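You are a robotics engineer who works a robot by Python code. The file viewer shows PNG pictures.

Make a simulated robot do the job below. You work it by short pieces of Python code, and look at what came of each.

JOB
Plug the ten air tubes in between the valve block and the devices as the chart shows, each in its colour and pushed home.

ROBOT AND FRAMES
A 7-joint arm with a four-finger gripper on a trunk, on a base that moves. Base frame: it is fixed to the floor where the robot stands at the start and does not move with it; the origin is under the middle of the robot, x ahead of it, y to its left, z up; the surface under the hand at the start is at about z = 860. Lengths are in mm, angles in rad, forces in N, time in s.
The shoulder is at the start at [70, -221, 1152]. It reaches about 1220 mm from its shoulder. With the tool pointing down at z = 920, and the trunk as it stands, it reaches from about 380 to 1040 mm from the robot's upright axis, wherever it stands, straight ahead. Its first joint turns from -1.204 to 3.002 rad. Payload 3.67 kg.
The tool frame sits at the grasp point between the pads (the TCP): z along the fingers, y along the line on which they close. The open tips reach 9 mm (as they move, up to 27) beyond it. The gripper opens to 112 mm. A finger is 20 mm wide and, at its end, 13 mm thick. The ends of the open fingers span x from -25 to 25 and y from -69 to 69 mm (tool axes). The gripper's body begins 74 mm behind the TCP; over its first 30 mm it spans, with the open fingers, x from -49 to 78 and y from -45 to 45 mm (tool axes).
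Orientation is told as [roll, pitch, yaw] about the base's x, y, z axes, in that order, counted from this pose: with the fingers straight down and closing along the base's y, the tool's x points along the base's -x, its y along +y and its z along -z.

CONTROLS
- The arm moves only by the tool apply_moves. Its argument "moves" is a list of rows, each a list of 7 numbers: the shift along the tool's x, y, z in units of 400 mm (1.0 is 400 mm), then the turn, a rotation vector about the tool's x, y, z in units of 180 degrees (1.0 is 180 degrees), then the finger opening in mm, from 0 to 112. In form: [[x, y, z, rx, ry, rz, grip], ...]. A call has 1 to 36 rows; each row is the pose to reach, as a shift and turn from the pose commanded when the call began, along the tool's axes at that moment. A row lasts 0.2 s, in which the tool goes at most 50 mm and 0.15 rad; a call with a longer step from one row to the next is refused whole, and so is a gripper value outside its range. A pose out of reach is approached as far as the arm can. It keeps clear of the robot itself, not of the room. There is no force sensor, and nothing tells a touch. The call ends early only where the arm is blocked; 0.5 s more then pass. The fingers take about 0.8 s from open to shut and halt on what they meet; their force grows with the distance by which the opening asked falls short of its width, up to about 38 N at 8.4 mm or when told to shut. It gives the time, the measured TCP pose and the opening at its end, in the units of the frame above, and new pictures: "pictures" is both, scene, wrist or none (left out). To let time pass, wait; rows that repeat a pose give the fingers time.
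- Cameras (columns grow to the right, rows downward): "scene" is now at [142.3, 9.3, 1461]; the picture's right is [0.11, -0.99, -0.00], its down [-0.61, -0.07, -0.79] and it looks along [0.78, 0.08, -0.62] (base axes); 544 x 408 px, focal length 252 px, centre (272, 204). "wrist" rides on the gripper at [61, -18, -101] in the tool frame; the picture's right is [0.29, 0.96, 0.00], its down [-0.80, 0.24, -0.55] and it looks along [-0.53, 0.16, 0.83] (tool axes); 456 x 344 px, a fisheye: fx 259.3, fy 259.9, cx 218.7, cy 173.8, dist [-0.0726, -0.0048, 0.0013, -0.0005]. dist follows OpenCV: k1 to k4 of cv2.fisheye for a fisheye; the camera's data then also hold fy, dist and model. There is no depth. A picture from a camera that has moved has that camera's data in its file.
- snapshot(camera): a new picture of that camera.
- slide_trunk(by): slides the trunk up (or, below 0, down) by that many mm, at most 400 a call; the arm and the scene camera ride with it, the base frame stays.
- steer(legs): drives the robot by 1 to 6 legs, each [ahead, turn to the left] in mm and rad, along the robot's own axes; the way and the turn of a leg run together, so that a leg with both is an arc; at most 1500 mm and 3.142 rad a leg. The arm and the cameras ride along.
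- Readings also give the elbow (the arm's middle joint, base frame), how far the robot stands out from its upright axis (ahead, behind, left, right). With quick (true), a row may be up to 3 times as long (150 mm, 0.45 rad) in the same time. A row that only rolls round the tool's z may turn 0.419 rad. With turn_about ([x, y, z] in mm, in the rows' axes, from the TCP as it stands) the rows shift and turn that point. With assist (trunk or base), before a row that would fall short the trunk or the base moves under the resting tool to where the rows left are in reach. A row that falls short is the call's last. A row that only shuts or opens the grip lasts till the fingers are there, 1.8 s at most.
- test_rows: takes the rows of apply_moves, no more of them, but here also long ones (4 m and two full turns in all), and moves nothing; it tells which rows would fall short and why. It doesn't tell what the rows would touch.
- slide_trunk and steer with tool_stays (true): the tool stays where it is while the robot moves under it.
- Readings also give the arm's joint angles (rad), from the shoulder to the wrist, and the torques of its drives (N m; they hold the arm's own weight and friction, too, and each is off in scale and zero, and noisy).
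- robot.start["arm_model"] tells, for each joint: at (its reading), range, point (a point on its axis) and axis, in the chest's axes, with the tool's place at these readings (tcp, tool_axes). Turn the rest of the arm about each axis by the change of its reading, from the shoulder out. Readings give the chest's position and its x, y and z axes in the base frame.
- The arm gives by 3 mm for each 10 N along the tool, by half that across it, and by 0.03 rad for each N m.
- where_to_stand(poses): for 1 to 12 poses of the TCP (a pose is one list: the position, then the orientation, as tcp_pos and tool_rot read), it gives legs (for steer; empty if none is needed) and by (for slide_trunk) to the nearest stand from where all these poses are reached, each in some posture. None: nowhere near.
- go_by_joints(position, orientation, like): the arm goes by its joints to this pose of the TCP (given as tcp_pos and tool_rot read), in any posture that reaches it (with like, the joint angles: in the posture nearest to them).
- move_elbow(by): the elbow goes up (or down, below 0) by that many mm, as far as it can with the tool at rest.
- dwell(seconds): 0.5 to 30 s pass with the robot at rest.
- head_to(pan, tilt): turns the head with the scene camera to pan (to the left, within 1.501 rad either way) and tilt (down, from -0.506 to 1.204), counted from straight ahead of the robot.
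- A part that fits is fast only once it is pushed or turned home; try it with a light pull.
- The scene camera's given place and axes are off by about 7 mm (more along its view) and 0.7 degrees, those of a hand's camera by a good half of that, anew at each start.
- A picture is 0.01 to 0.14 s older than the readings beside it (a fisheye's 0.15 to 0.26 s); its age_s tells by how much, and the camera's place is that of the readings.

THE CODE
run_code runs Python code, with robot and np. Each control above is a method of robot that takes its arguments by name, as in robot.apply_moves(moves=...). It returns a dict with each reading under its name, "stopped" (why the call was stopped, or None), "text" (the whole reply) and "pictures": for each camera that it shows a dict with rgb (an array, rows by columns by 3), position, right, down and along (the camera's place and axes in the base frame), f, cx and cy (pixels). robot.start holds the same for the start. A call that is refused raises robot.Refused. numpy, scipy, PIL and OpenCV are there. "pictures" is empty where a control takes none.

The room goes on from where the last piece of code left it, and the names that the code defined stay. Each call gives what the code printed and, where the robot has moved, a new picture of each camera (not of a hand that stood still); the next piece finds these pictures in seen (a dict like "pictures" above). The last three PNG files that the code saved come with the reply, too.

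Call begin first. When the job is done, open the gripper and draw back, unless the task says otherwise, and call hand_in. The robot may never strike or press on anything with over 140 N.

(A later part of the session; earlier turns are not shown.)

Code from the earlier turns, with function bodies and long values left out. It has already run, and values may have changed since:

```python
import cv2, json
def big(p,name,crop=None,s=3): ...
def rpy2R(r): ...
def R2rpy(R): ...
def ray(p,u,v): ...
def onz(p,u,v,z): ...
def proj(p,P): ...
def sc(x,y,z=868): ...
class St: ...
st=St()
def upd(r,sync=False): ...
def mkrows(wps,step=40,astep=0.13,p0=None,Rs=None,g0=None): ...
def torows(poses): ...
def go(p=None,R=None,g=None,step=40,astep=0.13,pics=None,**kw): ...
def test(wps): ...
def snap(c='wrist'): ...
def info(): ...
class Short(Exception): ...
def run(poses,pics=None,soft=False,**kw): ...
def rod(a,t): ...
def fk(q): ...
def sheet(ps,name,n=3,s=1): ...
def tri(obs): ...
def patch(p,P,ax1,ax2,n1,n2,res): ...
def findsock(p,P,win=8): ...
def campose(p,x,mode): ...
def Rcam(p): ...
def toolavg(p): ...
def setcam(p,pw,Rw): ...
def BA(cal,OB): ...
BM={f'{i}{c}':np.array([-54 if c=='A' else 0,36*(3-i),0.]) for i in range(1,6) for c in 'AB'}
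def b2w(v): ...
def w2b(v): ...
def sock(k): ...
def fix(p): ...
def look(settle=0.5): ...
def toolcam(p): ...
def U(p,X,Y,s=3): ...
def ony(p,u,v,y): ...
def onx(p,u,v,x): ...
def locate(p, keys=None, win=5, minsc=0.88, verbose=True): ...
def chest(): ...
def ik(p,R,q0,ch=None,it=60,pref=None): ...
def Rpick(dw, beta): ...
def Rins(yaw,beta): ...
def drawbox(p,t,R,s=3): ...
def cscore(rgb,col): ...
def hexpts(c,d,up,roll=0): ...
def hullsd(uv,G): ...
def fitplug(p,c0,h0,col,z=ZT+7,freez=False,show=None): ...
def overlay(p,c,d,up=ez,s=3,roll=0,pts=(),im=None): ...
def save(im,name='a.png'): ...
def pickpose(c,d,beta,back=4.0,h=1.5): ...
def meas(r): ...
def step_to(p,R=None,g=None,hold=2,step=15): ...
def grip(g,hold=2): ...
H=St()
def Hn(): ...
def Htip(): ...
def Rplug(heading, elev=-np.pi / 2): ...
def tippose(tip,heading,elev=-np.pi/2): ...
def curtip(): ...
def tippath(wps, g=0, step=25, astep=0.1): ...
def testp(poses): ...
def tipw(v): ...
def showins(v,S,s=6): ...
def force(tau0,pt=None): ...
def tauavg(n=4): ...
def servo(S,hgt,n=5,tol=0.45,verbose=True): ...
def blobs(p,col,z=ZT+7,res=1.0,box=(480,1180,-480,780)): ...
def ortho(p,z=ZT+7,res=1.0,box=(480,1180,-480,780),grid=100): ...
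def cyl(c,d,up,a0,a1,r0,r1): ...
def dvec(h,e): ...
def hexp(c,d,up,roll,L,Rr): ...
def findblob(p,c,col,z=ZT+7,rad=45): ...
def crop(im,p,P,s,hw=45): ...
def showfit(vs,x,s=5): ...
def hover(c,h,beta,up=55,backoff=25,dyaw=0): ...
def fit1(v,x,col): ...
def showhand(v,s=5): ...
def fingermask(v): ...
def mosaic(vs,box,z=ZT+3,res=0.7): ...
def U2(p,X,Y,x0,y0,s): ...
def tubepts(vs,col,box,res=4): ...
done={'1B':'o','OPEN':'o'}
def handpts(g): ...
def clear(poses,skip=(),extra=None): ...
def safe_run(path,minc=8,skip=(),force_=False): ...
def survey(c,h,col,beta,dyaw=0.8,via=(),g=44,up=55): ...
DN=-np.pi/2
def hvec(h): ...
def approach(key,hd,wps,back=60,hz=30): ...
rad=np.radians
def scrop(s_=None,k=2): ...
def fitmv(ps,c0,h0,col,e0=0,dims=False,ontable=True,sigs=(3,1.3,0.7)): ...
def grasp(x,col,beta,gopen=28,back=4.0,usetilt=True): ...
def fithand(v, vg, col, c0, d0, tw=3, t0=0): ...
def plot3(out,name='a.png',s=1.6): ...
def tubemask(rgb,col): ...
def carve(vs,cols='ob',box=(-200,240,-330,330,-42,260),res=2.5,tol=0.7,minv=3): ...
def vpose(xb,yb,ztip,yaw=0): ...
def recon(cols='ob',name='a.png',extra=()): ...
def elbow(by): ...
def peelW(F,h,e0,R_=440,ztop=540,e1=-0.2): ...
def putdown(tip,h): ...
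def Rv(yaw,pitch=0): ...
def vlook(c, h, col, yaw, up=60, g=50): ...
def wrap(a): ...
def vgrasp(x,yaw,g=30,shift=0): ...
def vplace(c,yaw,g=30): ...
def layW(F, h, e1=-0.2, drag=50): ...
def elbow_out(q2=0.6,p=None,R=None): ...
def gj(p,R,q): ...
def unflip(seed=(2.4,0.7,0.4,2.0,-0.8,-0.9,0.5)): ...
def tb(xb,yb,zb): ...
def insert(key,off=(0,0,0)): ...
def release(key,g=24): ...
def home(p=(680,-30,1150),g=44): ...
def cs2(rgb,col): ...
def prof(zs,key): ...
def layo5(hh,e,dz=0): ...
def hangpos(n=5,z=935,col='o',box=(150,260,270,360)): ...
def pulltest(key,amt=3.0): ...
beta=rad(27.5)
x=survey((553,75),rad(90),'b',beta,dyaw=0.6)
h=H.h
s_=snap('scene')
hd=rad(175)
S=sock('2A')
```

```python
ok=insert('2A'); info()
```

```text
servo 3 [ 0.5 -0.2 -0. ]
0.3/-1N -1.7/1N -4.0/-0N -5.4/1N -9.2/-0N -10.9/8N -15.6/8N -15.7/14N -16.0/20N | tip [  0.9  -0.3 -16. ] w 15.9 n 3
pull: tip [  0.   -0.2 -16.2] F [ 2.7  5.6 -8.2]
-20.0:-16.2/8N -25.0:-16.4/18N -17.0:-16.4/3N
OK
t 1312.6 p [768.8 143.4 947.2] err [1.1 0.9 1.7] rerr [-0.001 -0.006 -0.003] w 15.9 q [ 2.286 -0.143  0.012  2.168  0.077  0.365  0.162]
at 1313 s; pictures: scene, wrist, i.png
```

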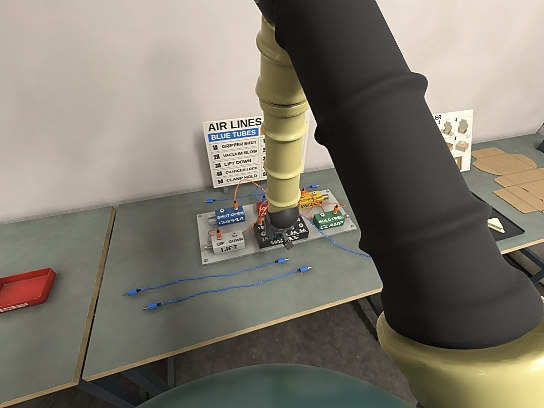

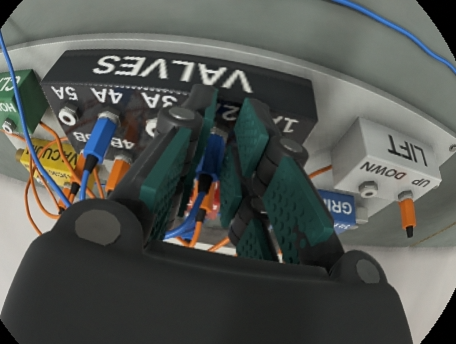

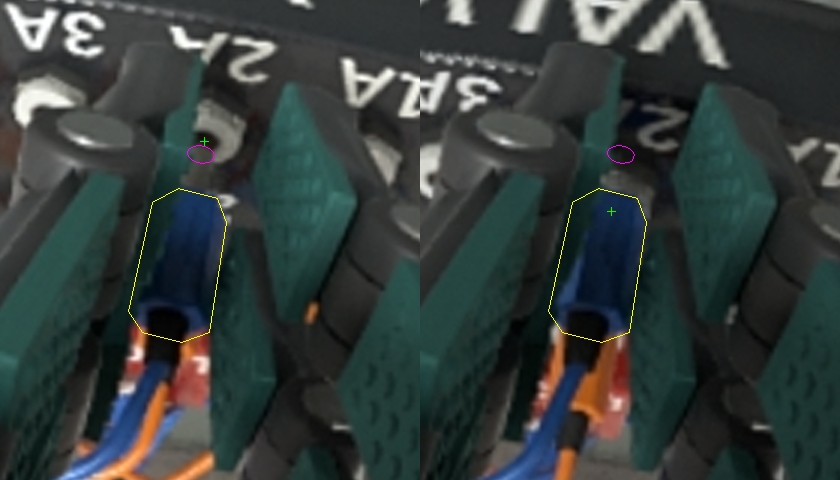

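```python
hv=release('2A'); go(st.cp+hv*50+[0,0,20],step=15); go(st.cp+hv*20+[0,0,110])
home()
s_=snap('scene'); info()
save(scrop(s_,4),'a.png'); save(ortho(s_,res=1.2),'b.png')
```

```text
t 1321.5 p [ 679.   -29.7 1150. ] err [-1.   0.3  0. ] rerr [-0.005 -0.002 -0.005] w 43.8 q [ 2.735  0.166 -0.195  2.154 -0.145 -0.557 -0.105]
at 1321 s; pictures: scene, wrist, i.png, a.png, b.png
```

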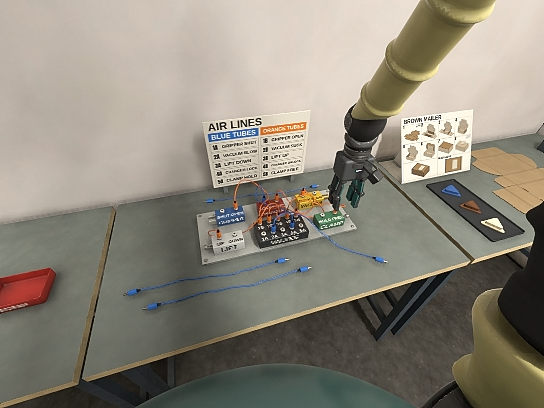

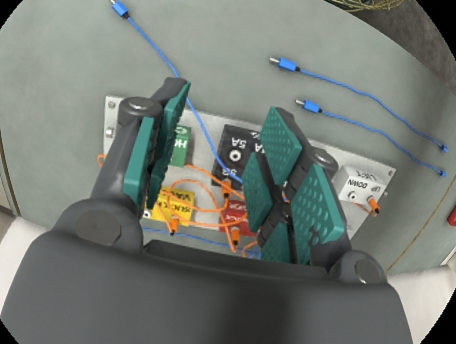

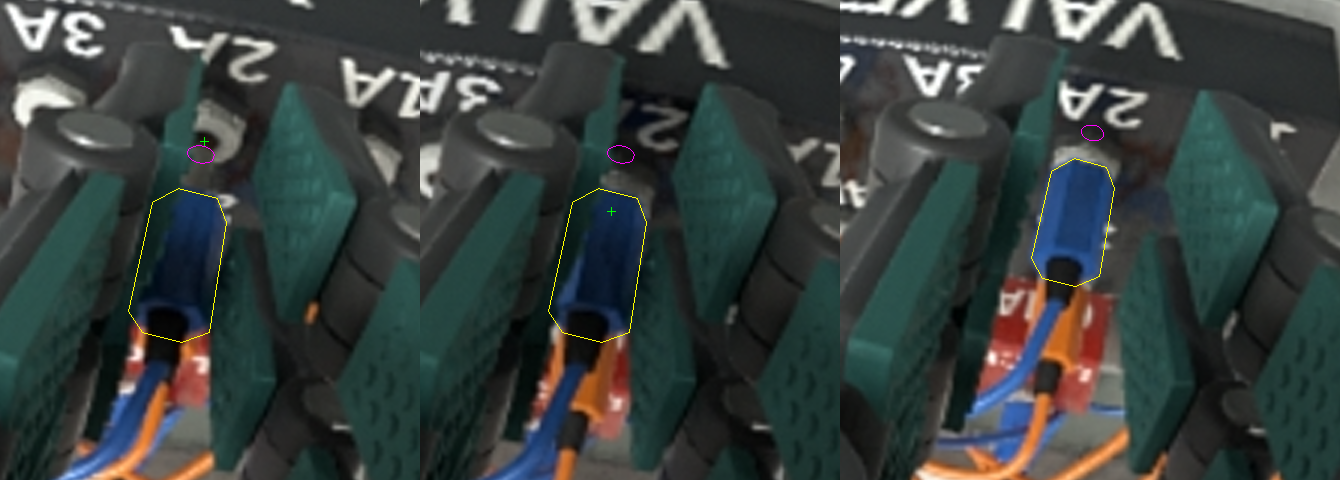

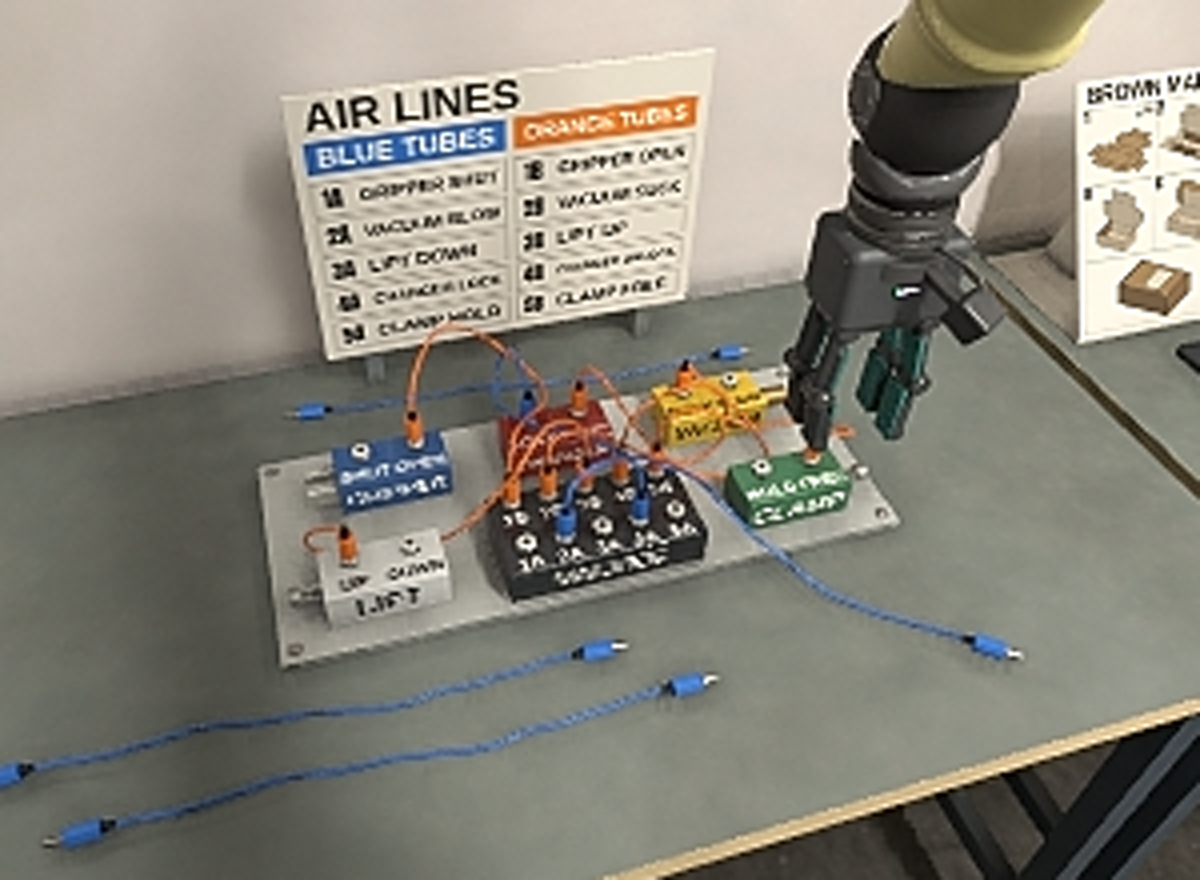

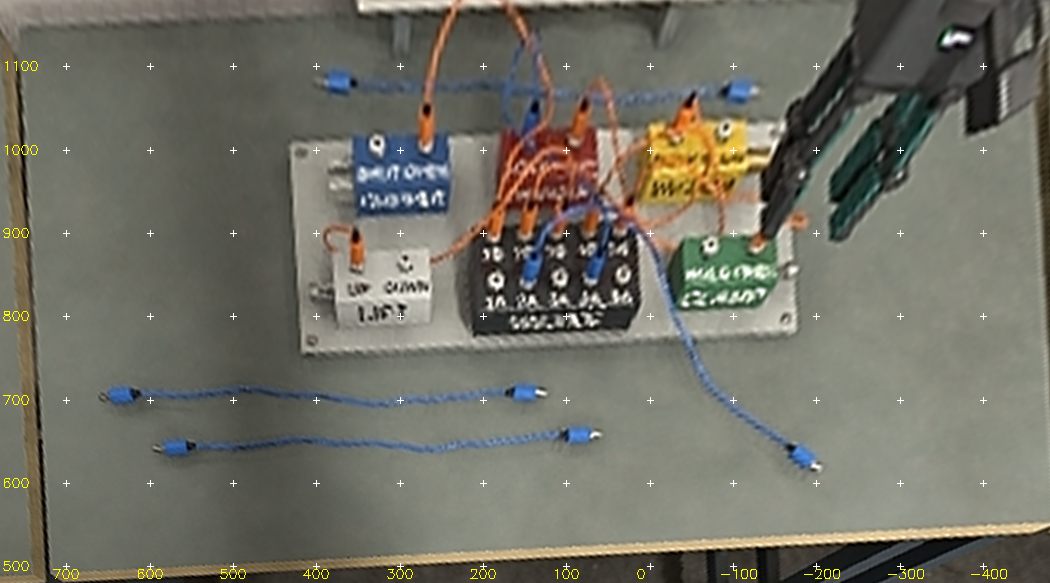

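```python
beta=rad(28)
d,_=dvec(rad(-127),0); p,R=pickpose(np.array([625,-197,867.]),d,beta)
print(testp(mkrows([(p+[0,0,150],R,30),(p,R,30)])),clear([(p,R,30)]))
x=survey((625,-197),rad(-127),'b',beta,dyaw=0.6)
info(); print(st.r['elbow'])
```

```text
every row is in reach {'table': 1.5}
blob [ 625.076 -203.771  867.   ]
fit [ 625.377 -202.945  866.992   -2.211    0.      -0.041] 0.083
grasp clearance {'table': 1.5} every row is in reach
t 1327.6 p [ 653.8 -174.4  952.5] err [-1.6 -0.4  1.5] rerr [-0.005  0.001 -0.001] w 43.8 q [ 1.99  -0.133 -0.375  1.815 -0.632 -0.948 -0.496]
[642.4, 162.4, 1481.1]
at 1328 s; pictures: scene, wrist, a.png
```

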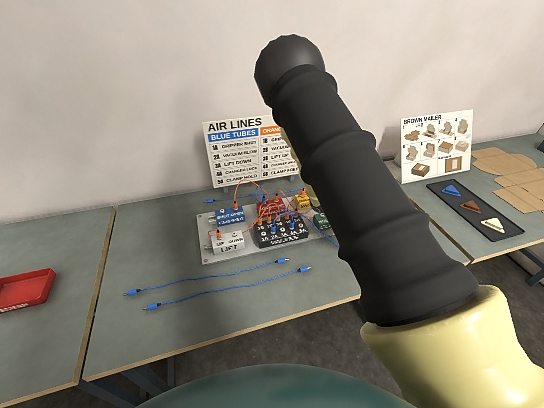

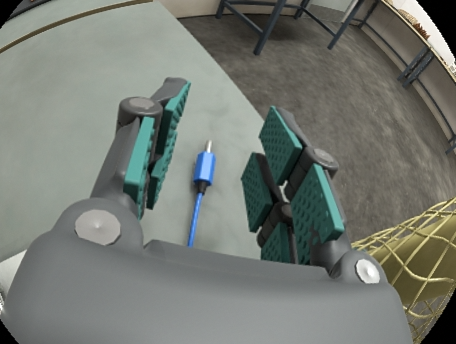

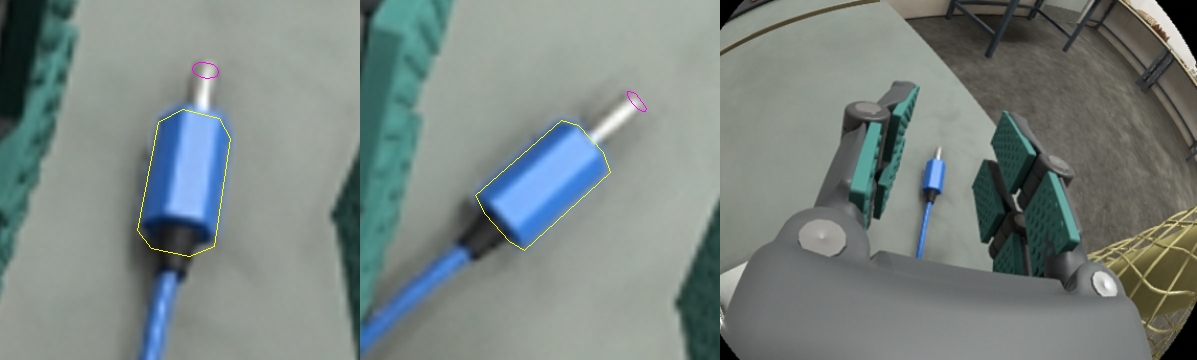

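```python
v=grasp(x,'b',beta,gopen=28,back=4.0,usetilt=True); info(); print(H.c,H.d,np.degrees(H.h), st.r['elbow'])
```

```text
clearance {}
fit [ 626.345 -204.098  867.081   -2.213    0.001   -0.055] 0.081 off [-1.197 -0.311  0.644]
fit [ 625.854 -203.561  867.519   -2.215    0.001   -0.043] 0.091 err [-0.139  0.584 -0.317] free tilt 0.042 F [-0.8 -0.4 -0.1]
in hand [-17.573   0.199  27.276] [ 0.468 -0.004  0.884]
width 15.8
t 1334.9 p [ 637.  -191.   922.2] err [ 0.  -0.9  2.2] rerr [-0.004  0.002 -0.006] w 15.8 q [ 1.93  -0.124 -0.398  1.819 -0.649 -0.885 -0.466]
[-17.573  -0.3    27.276] [0.468 0.    0.884] -126.9085175553365 [656.0, 157.6, 1453.6]
at 1335 s; pictures: scene, wrist, g.png
```

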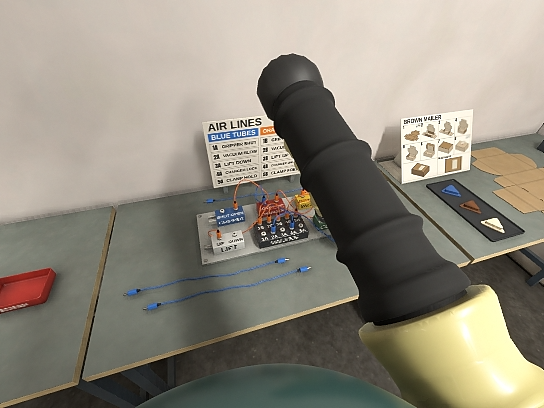

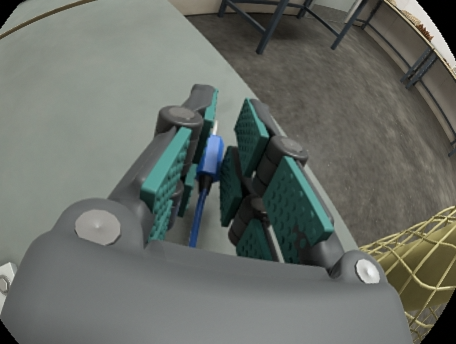

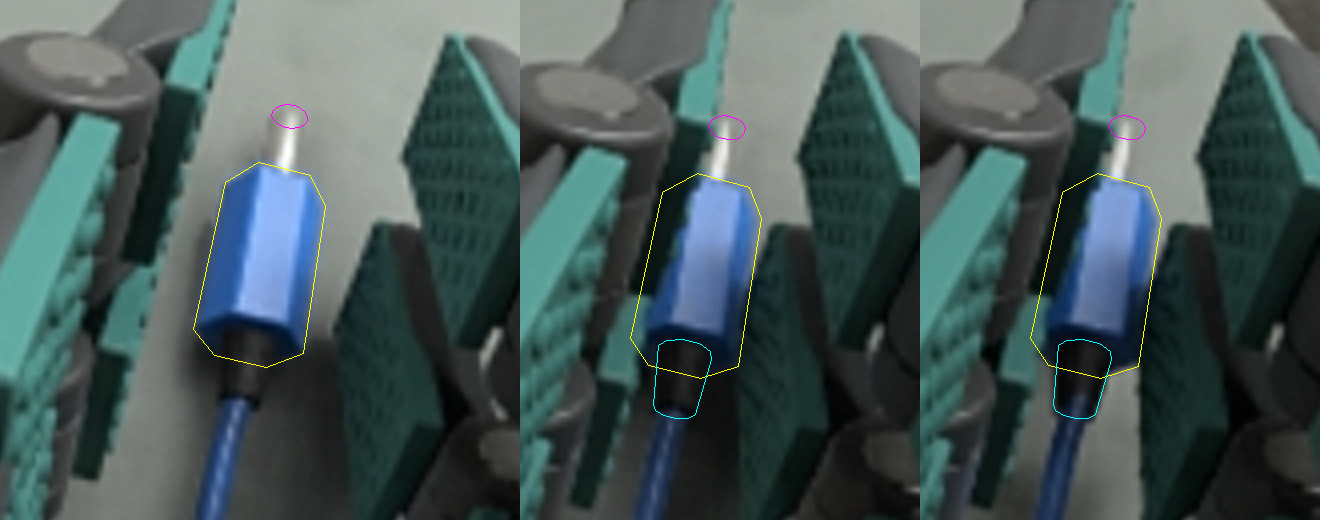

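```python
h=H.h; hd=rad(-85)
W=[(curtip(),h,0),((630,-200,990),h,-0.2),((660,-160,1120),h,-0.6),((800,-185,1130),rad(-105),-1.1),((930,-165,1125),rad(-90),-1.45),((1010,-125,1090),hd,DN),((1030,-135,1010),hd,DN),((1020,-140,965),hd,DN)]
safe_run(tippath(W,step=20))
v=look(); s_=snap('scene'); info()
save(np.hstack([scrop(s_,3),cv2.resize(v['rgb'],(875,660))]),'a.png')
```

```text
t 1346.1 p [1020.  -171.5 1010.6] err [-2.2 -3.3  0.7] rerr [ 0.001  0.    -0.007] w 15.8 q [ 1.831  0.618  0.466  0.787 -0.182 -1.297 -1.977]
at 1346 s; pictures: scene, wrist, a.png
```

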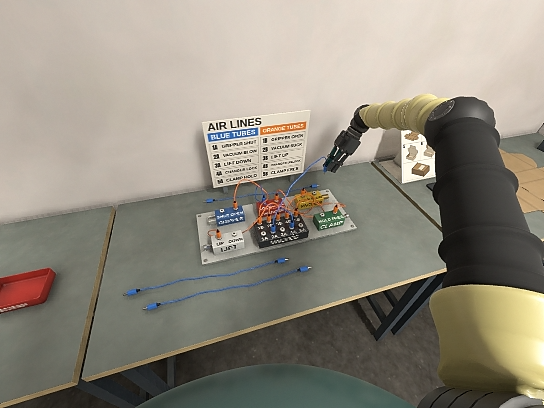

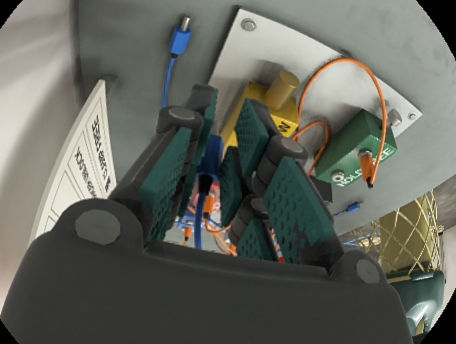

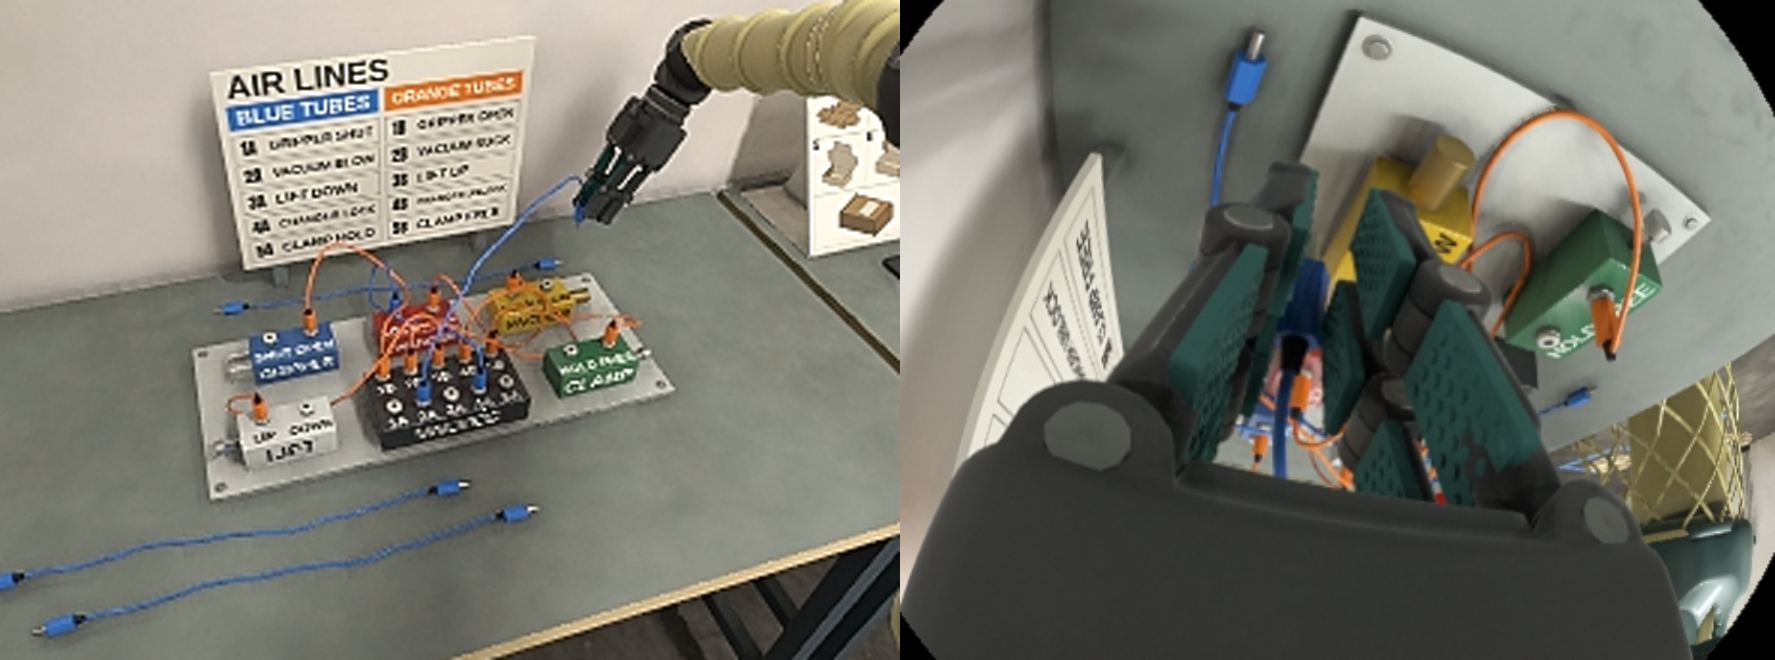

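```python
S=sock('BLOW')
v=approach('BLOW',hd,[(curtip(),hd,DN)],back=30,hz=34)
```

```text
locate ['HOLD'] dx [-0.   0.2  0.2] [ 0.  0. -0.] px 0.0
t 1348.8 p [ 969.1 -117.4  973.3] err [ 0.3 -5.3 -1.7] rerr [-0.001 -0.001 -0.007] w 15.8 q [ 1.93   0.667  0.422  1.11  -0.222 -1.075 -1.92 ]
tip-sock [ 0.218 -4.894 11.332]
home clearance {'vacuum': 3.5, 'plate': 39.5, 'pSUCK': 39.6} open {'vacuum': 3.5, 'plate': 39.5}
at 1349 s; pictures: scene, wrist, a.png
```

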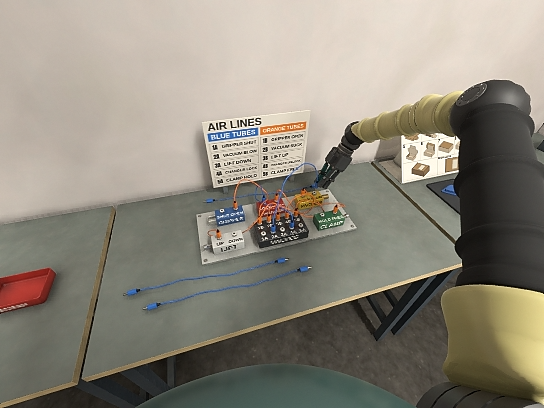

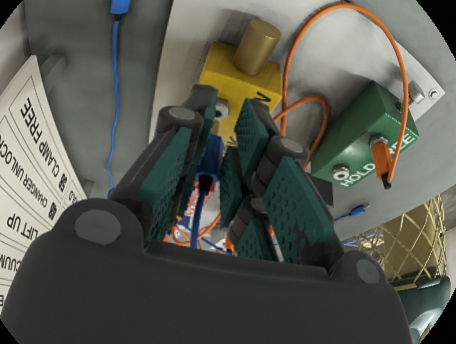

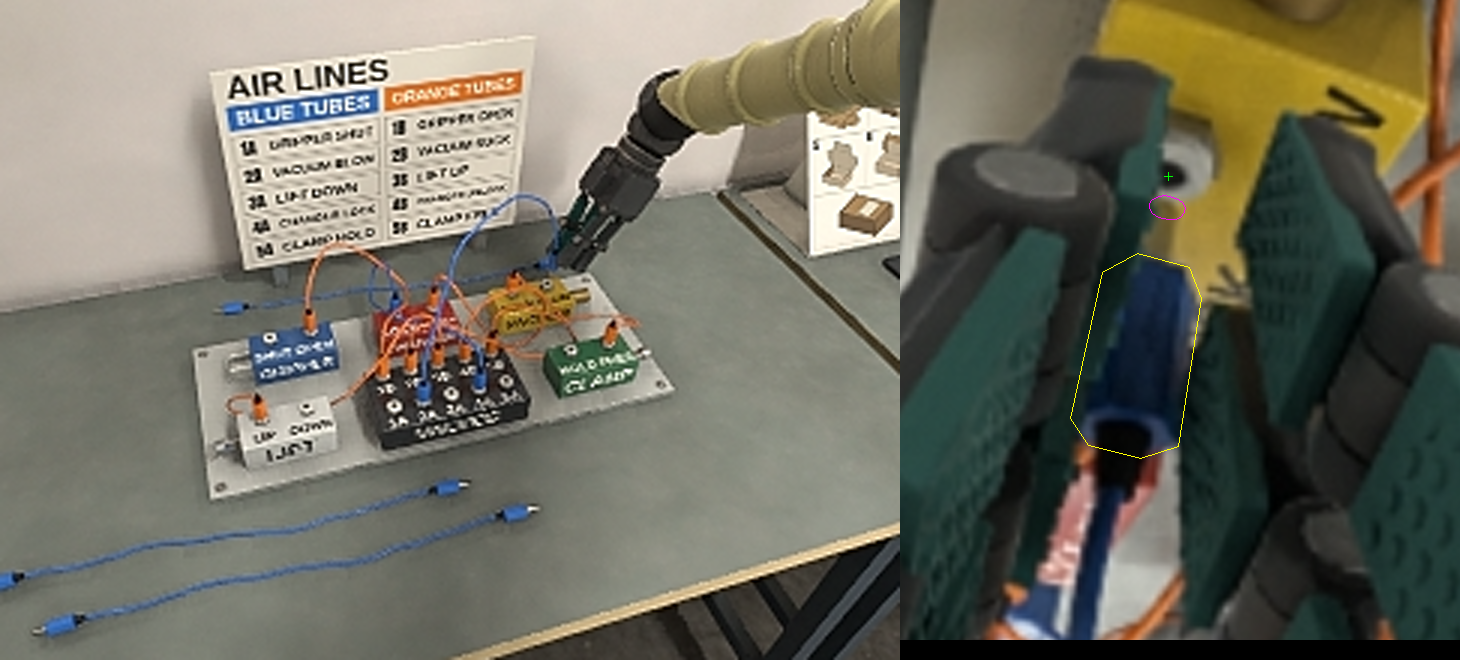

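```python
ok=insert('BLOW'); info()
```

```text
servo 1 [-1.5  1.2 -0.5]
not aligned
t 1357.1 p [ 968.3 -110.1  966.3] err [-0.9 -1.3  0.4] rerr [ 0.     0.    -0.008] w 15.8 q [ 1.922  0.663  0.424  1.117 -0.222 -1.061 -1.92 ]
at 1357 s; pictures: scene, wrist, i.png
```

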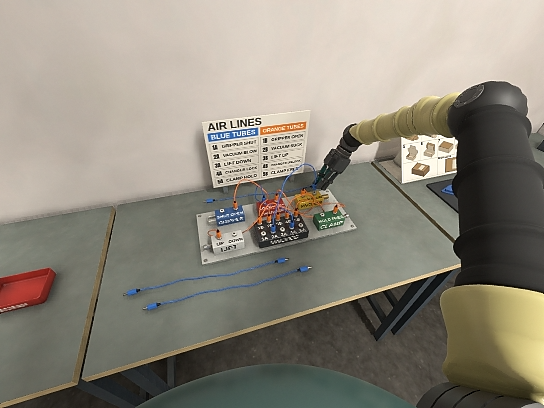

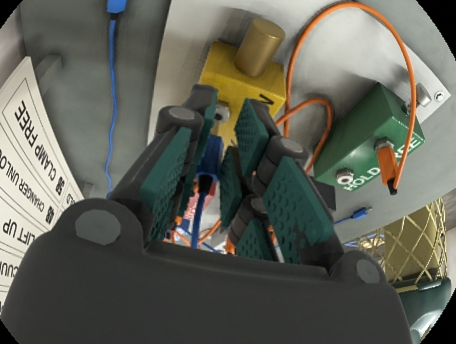

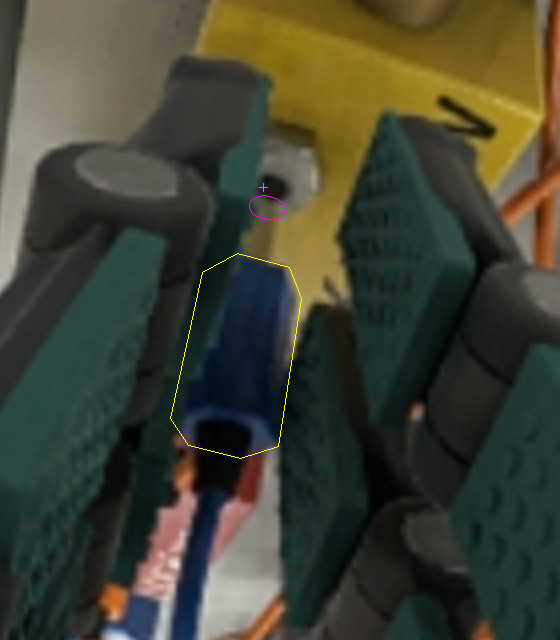

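```python
yv=st.cR[:,1]
v=step_to(st.cp+[0,0,9]-yv*4.5,hold=3)
v=look()
for k in ('BLOW','HOLD'):
    Q,sc=findsock(v,sock(k),5); print(k,(Q-sock(k)).round(2),round(sc,3))
v2=locate(v); print(tipw(v2)-S, tipw(v)-S)
save(showins(v2,S,5),'i.png')
```

```text
BLOW [0.74 0.34 0.  ] 0.966
HOLD [0.77 0.38 0.  ] 0.968
locate ['BLOW', 'HOLD'] dx [-0.7 -0.4  0. ] [-0. -0.  0.] px 0.0
[ 3.218  0.805 12.841] [ 3.948  1.177 12.815]
at 1359 s; pictures: scene, wrist, i.png
```

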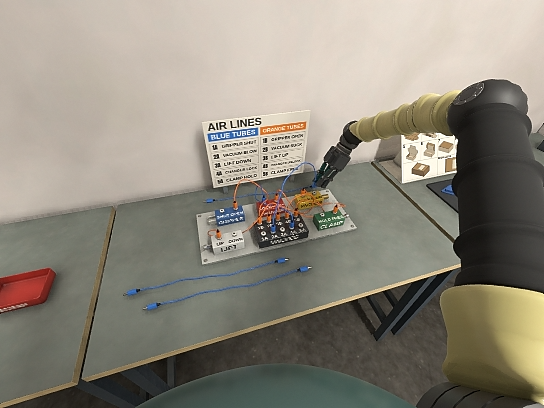

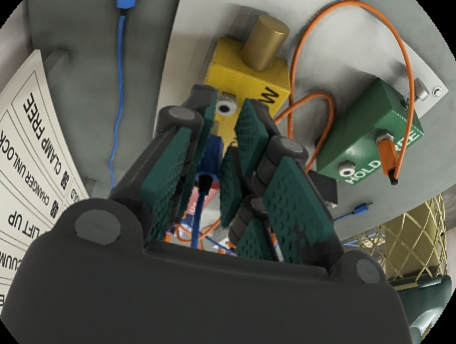

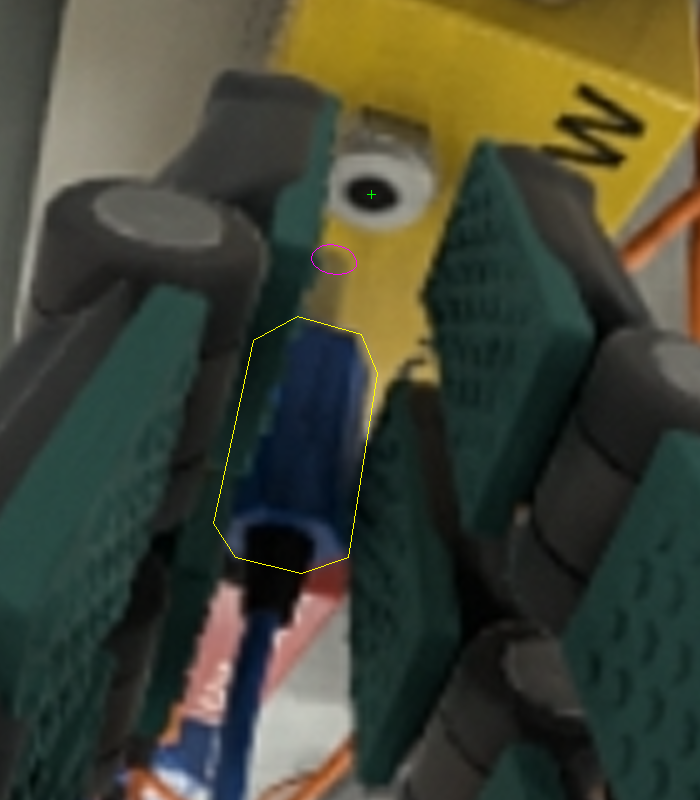

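```python
_locate0=locate
LK=[None]
def locate(p,keys=None,win=5,minsc=0.88,verbose=True):
    ks=keys or LK[0] or [k for k in BM if k not in done]
    return _locate0(p,ks,win,minsc,verbose)
LK[0]=['HOLD']
v,e=servo(S,3.5,n=8,tol=0.5)
save(showins(v,S,6),'i.png')
```

```text
servo 1 [3.37 0.65 9.39]
servo 1 [1.45 0.52 1.71]
servo 1 [-0.11  0.44 -0.85]
at 1361 s; pictures: scene, wrist, i.png
```

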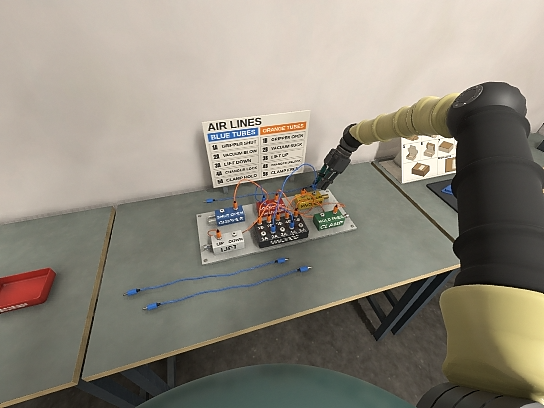

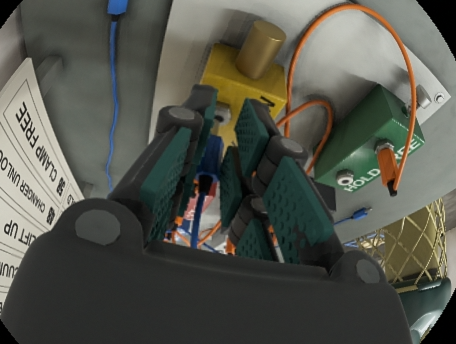

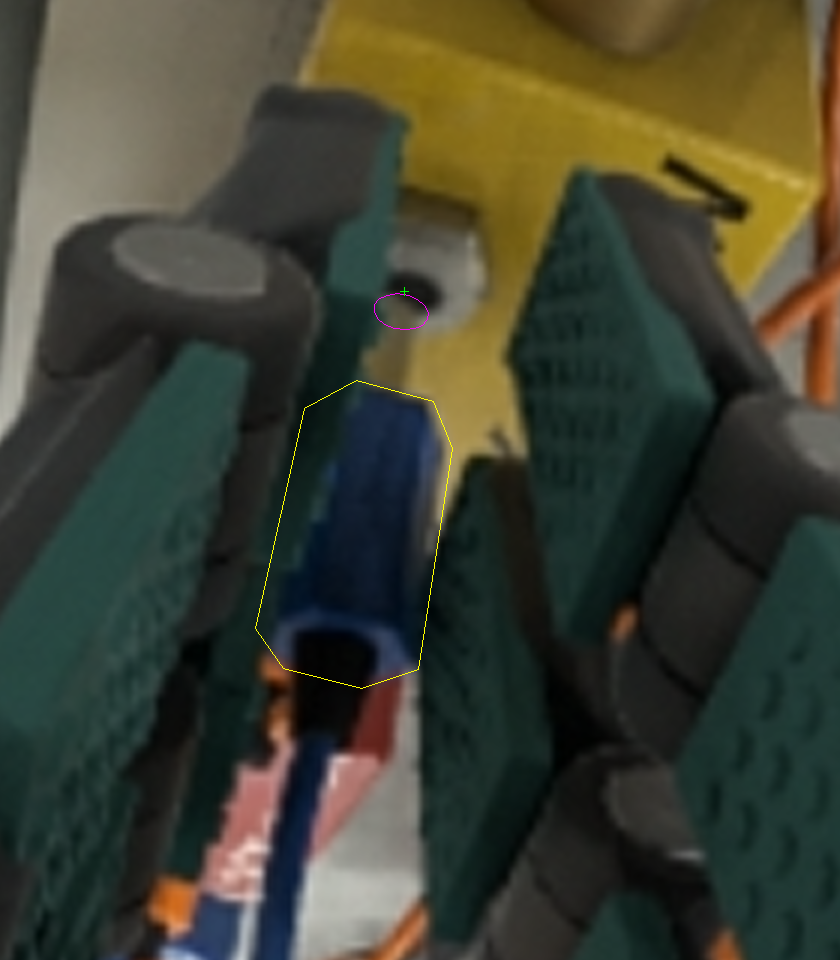

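```python
ok=insert('BLOW',off=(-0.6,0,0)); info()
```

```text
servo 1 [ 0.  -0.3  0.1]
0.8/-1N -2.4/-0N -3.8/2N -5.6/5N -8.8/2N -10.3/7N -11.5/11N -14.8/10N -15.8/15N -15.9/19N | tip [  0.7   0.7 -15.9] w 15.8 n 1
pull: tip [ -0.7   0.6 -16.1] F [ 1.9  0.3 -6.5]
-19.9:-15.9/7N -24.9:-16.2/14N -16.9:-16.0/2N
OK
t 1378.9 p [ 968.8 -112.5  946.8] err [-0.  -3.4  1. ] rerr [ 0.002  0.    -0.007] w 15.8 q [ 1.888  0.661  0.435  1.1   -0.215 -1.049 -1.934]
at 1379 s; pictures: scene, wrist, i.png
```

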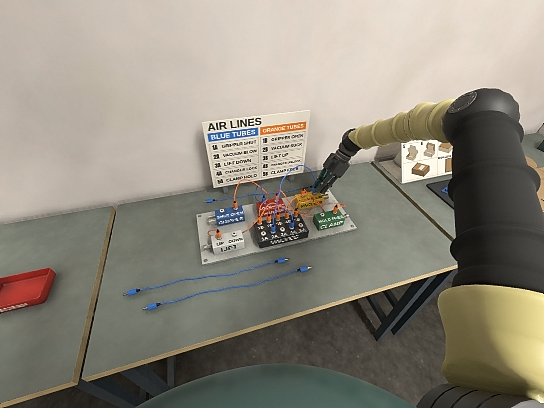

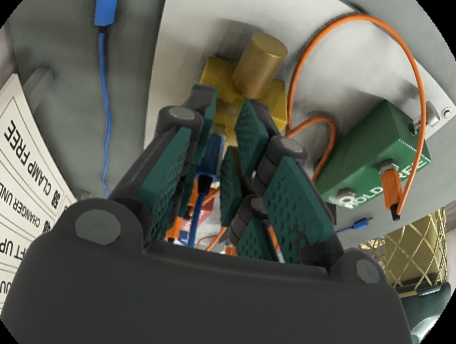

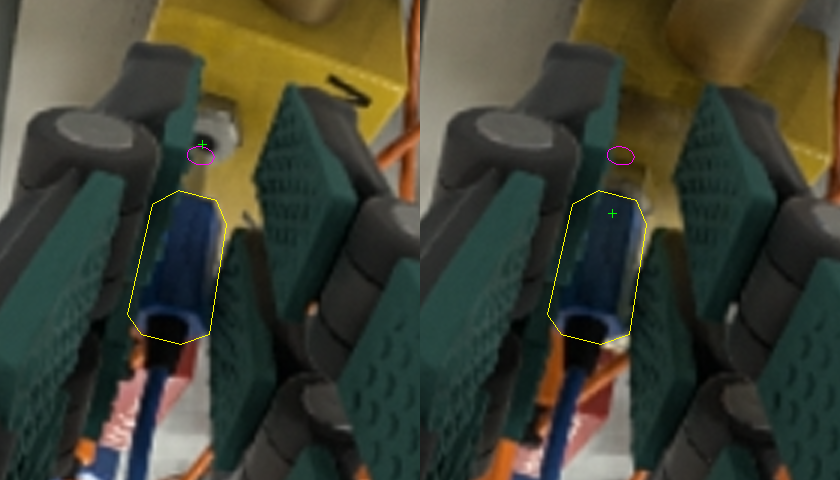

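```python
hv=release('BLOW'); go(st.cp+hv*50+[0,0,20],step=15); go(st.cp+hv*20+[0,0,100]); LK[0]=None
go((800,-220,1180))
home()
s_=snap('scene'); info()
save(scrop(s_,4),'a.png'); save(ortho(s_,res=1.2),'b.png')
```

```text
t 1389.4 p [ 680.4  -30.8 1151.8] err [ 0.4 -0.8  1.8] rerr [-0.001  0.001 -0.006] w 43.9 q [ 2.726  0.113 -0.229  2.149 -0.021 -0.565 -0.22 ]
at 1389 s; pictures: scene, wrist, i.png, a.png, b.png
```

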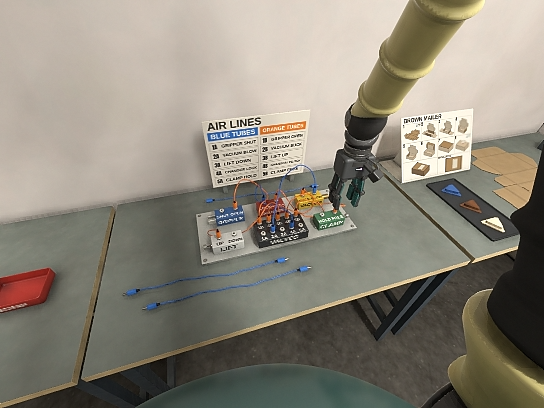

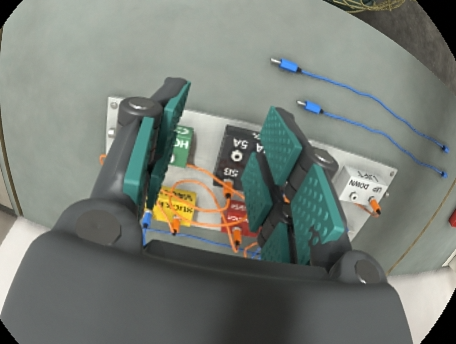

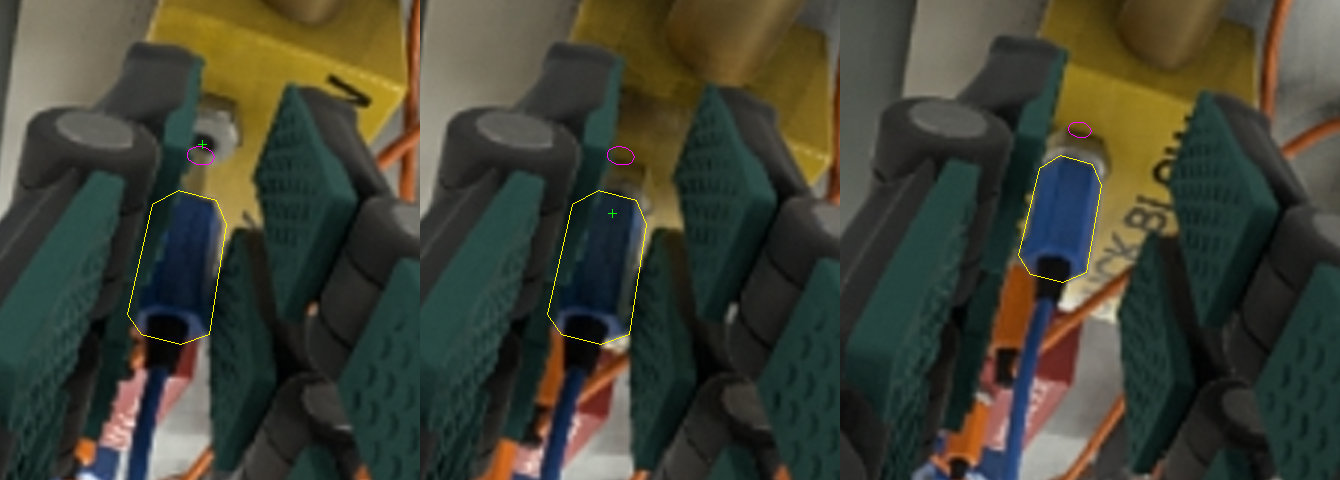

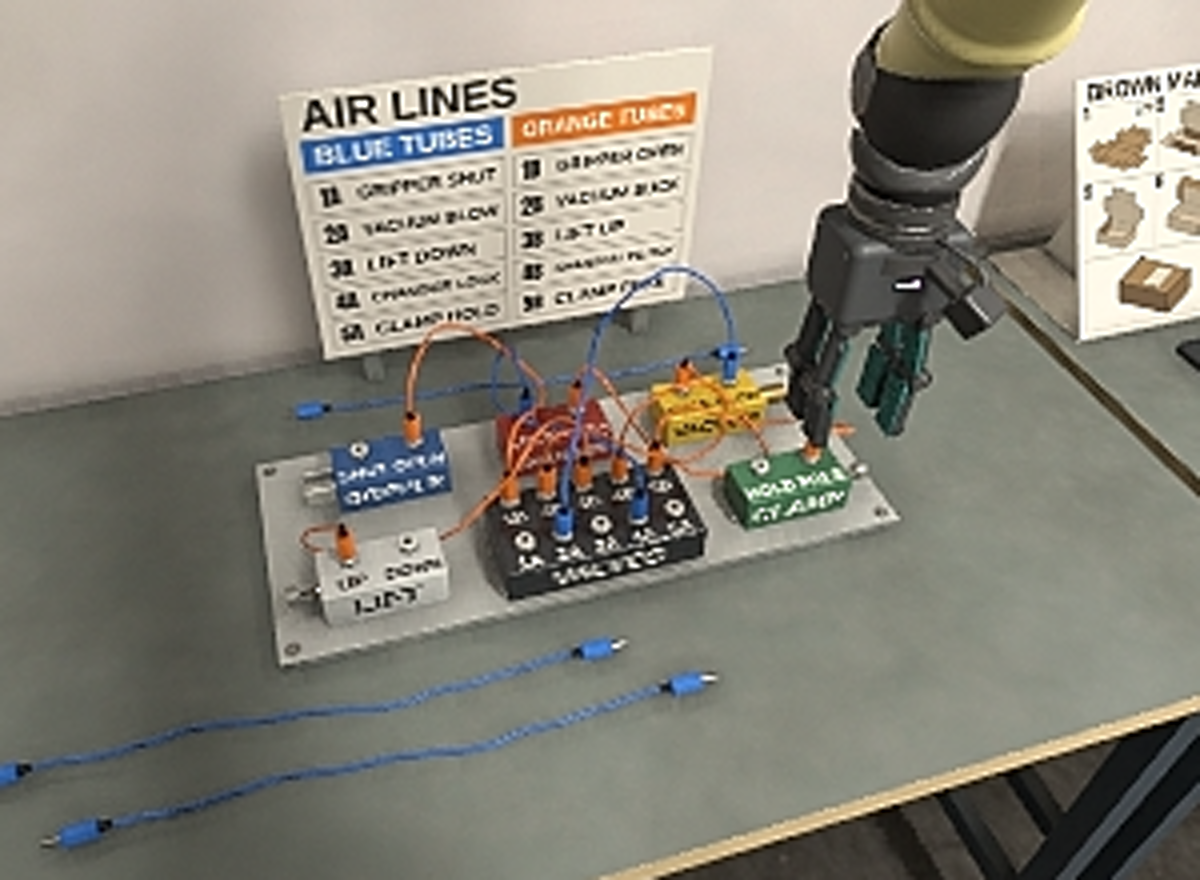

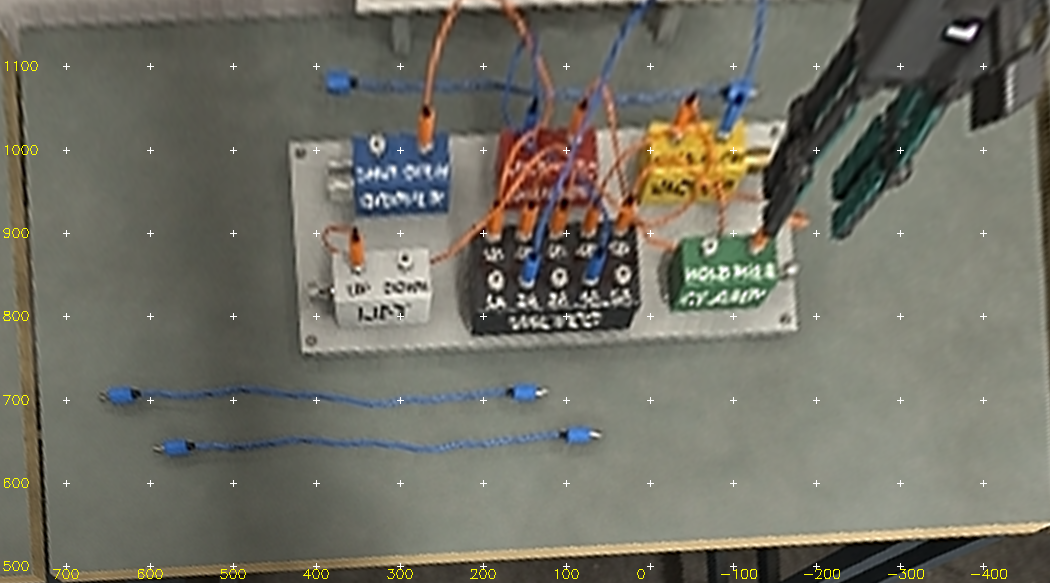

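```python
beta=rad(27.5)
d,_=dvec(rad(-90),0); p,R=pickpose(np.array([650,73,867.]),d,beta)
print(testp(mkrows([(p+[0,0,150],R,30),(p,R,30)])),clear([(p,R,30)]))
x=survey((650,73),rad(-90),'b',beta,dyaw=0.6)
info(); print(st.r['elbow'])
```

```text
every row is in reach {'table': 1.5}
blob [649.904  68.316 867.   ]
fit [650.12   69.588 866.988  -1.554   0.     -0.06 ] 0.082
grasp clearance {'table': 1.5} every row is in reach
t 1398.7 p [655.1 111.  949.6] err [-0.   0.1 -1.3] rerr [-0.006 -0.001 -0.01 ] w 43.9 q [ 2.082 -0.182  0.298  2.025 -1.269 -1.278 -0.002]
[619.8, 212.0, 1522.8]
at 1399 s; pictures: scene, wrist, a.png
```

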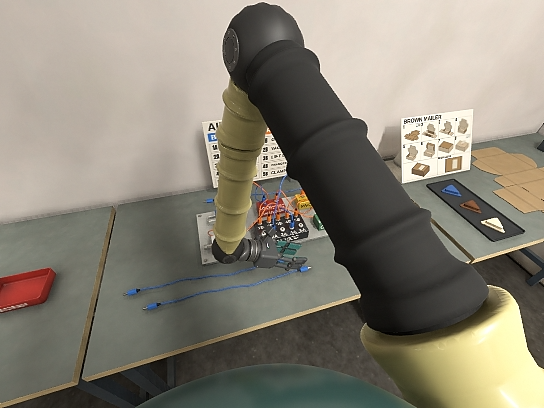

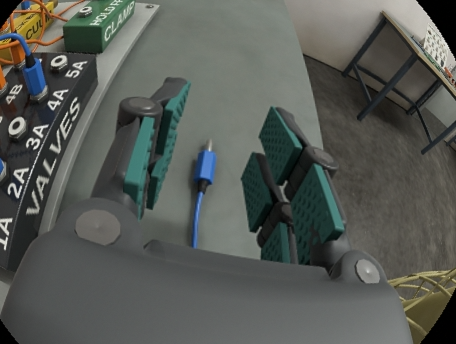

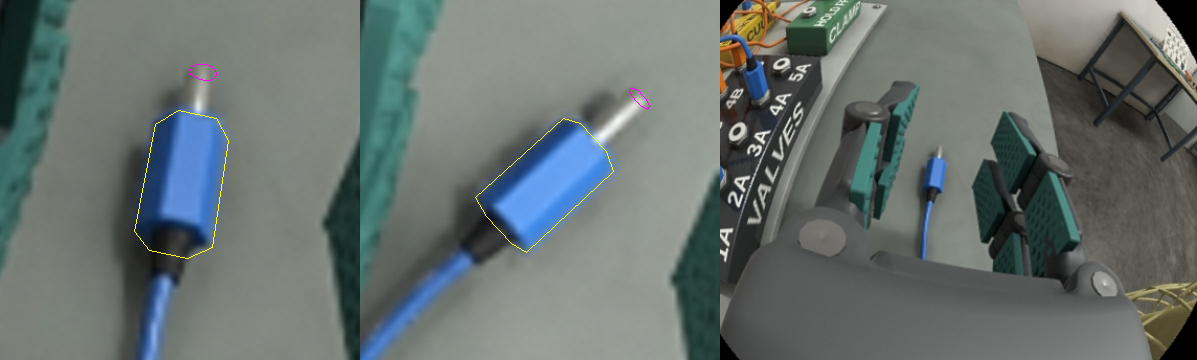

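```python
v=grasp(x,'b',beta,gopen=28,back=4.0,usetilt=True); info(); print(H.c,H.d,np.degrees(H.h), st.r['elbow'])
h=H.h%(2*np.pi)
safe_run(tippath([(curtip(),h,0),((652,70,960),h,-0.3),((660,105,1030),rad(245),-0.9)],step=18))
v=look(); s_=snap('scene')
save(np.hstack([cv2.resize(s_['rgb'][130:350,90:390],None,fx=3,fy=3,interpolation=cv2.INTER_CUBIC),cv2.resize(v['rgb'],(875,660))]),'a.png')
```

```text
clearance {}
fit [651.963  68.925 867.152  -1.57    0.001  -0.024] 0.109 off [ 0.677 -1.141  1.114]
fit [650.626  69.475 867.114  -1.577   0.001   0.135] 0.181 err [-0.611 -0.636 -0.458] free tilt 0.059 F [-0.4  1.3  0.7]
in hand [-18.516   0.705  26.159] [0.458 0.006 0.889]
width 16.3
t 1405.6 p [653.3  84.4 920.2] err [ 1.5 -0.8  0.1] rerr [-0.003 -0.    -0.002] w 16.3 q [ 2.026 -0.168  0.248  2.016 -1.314 -1.243  0.031]
[-18.516  -0.3    26.159] [0.458 0.    0.889] -90.37731485590317 [631.1, 202.6, 1494.7]
at 1410 s; pictures: scene, wrist, g.png, a.png
```

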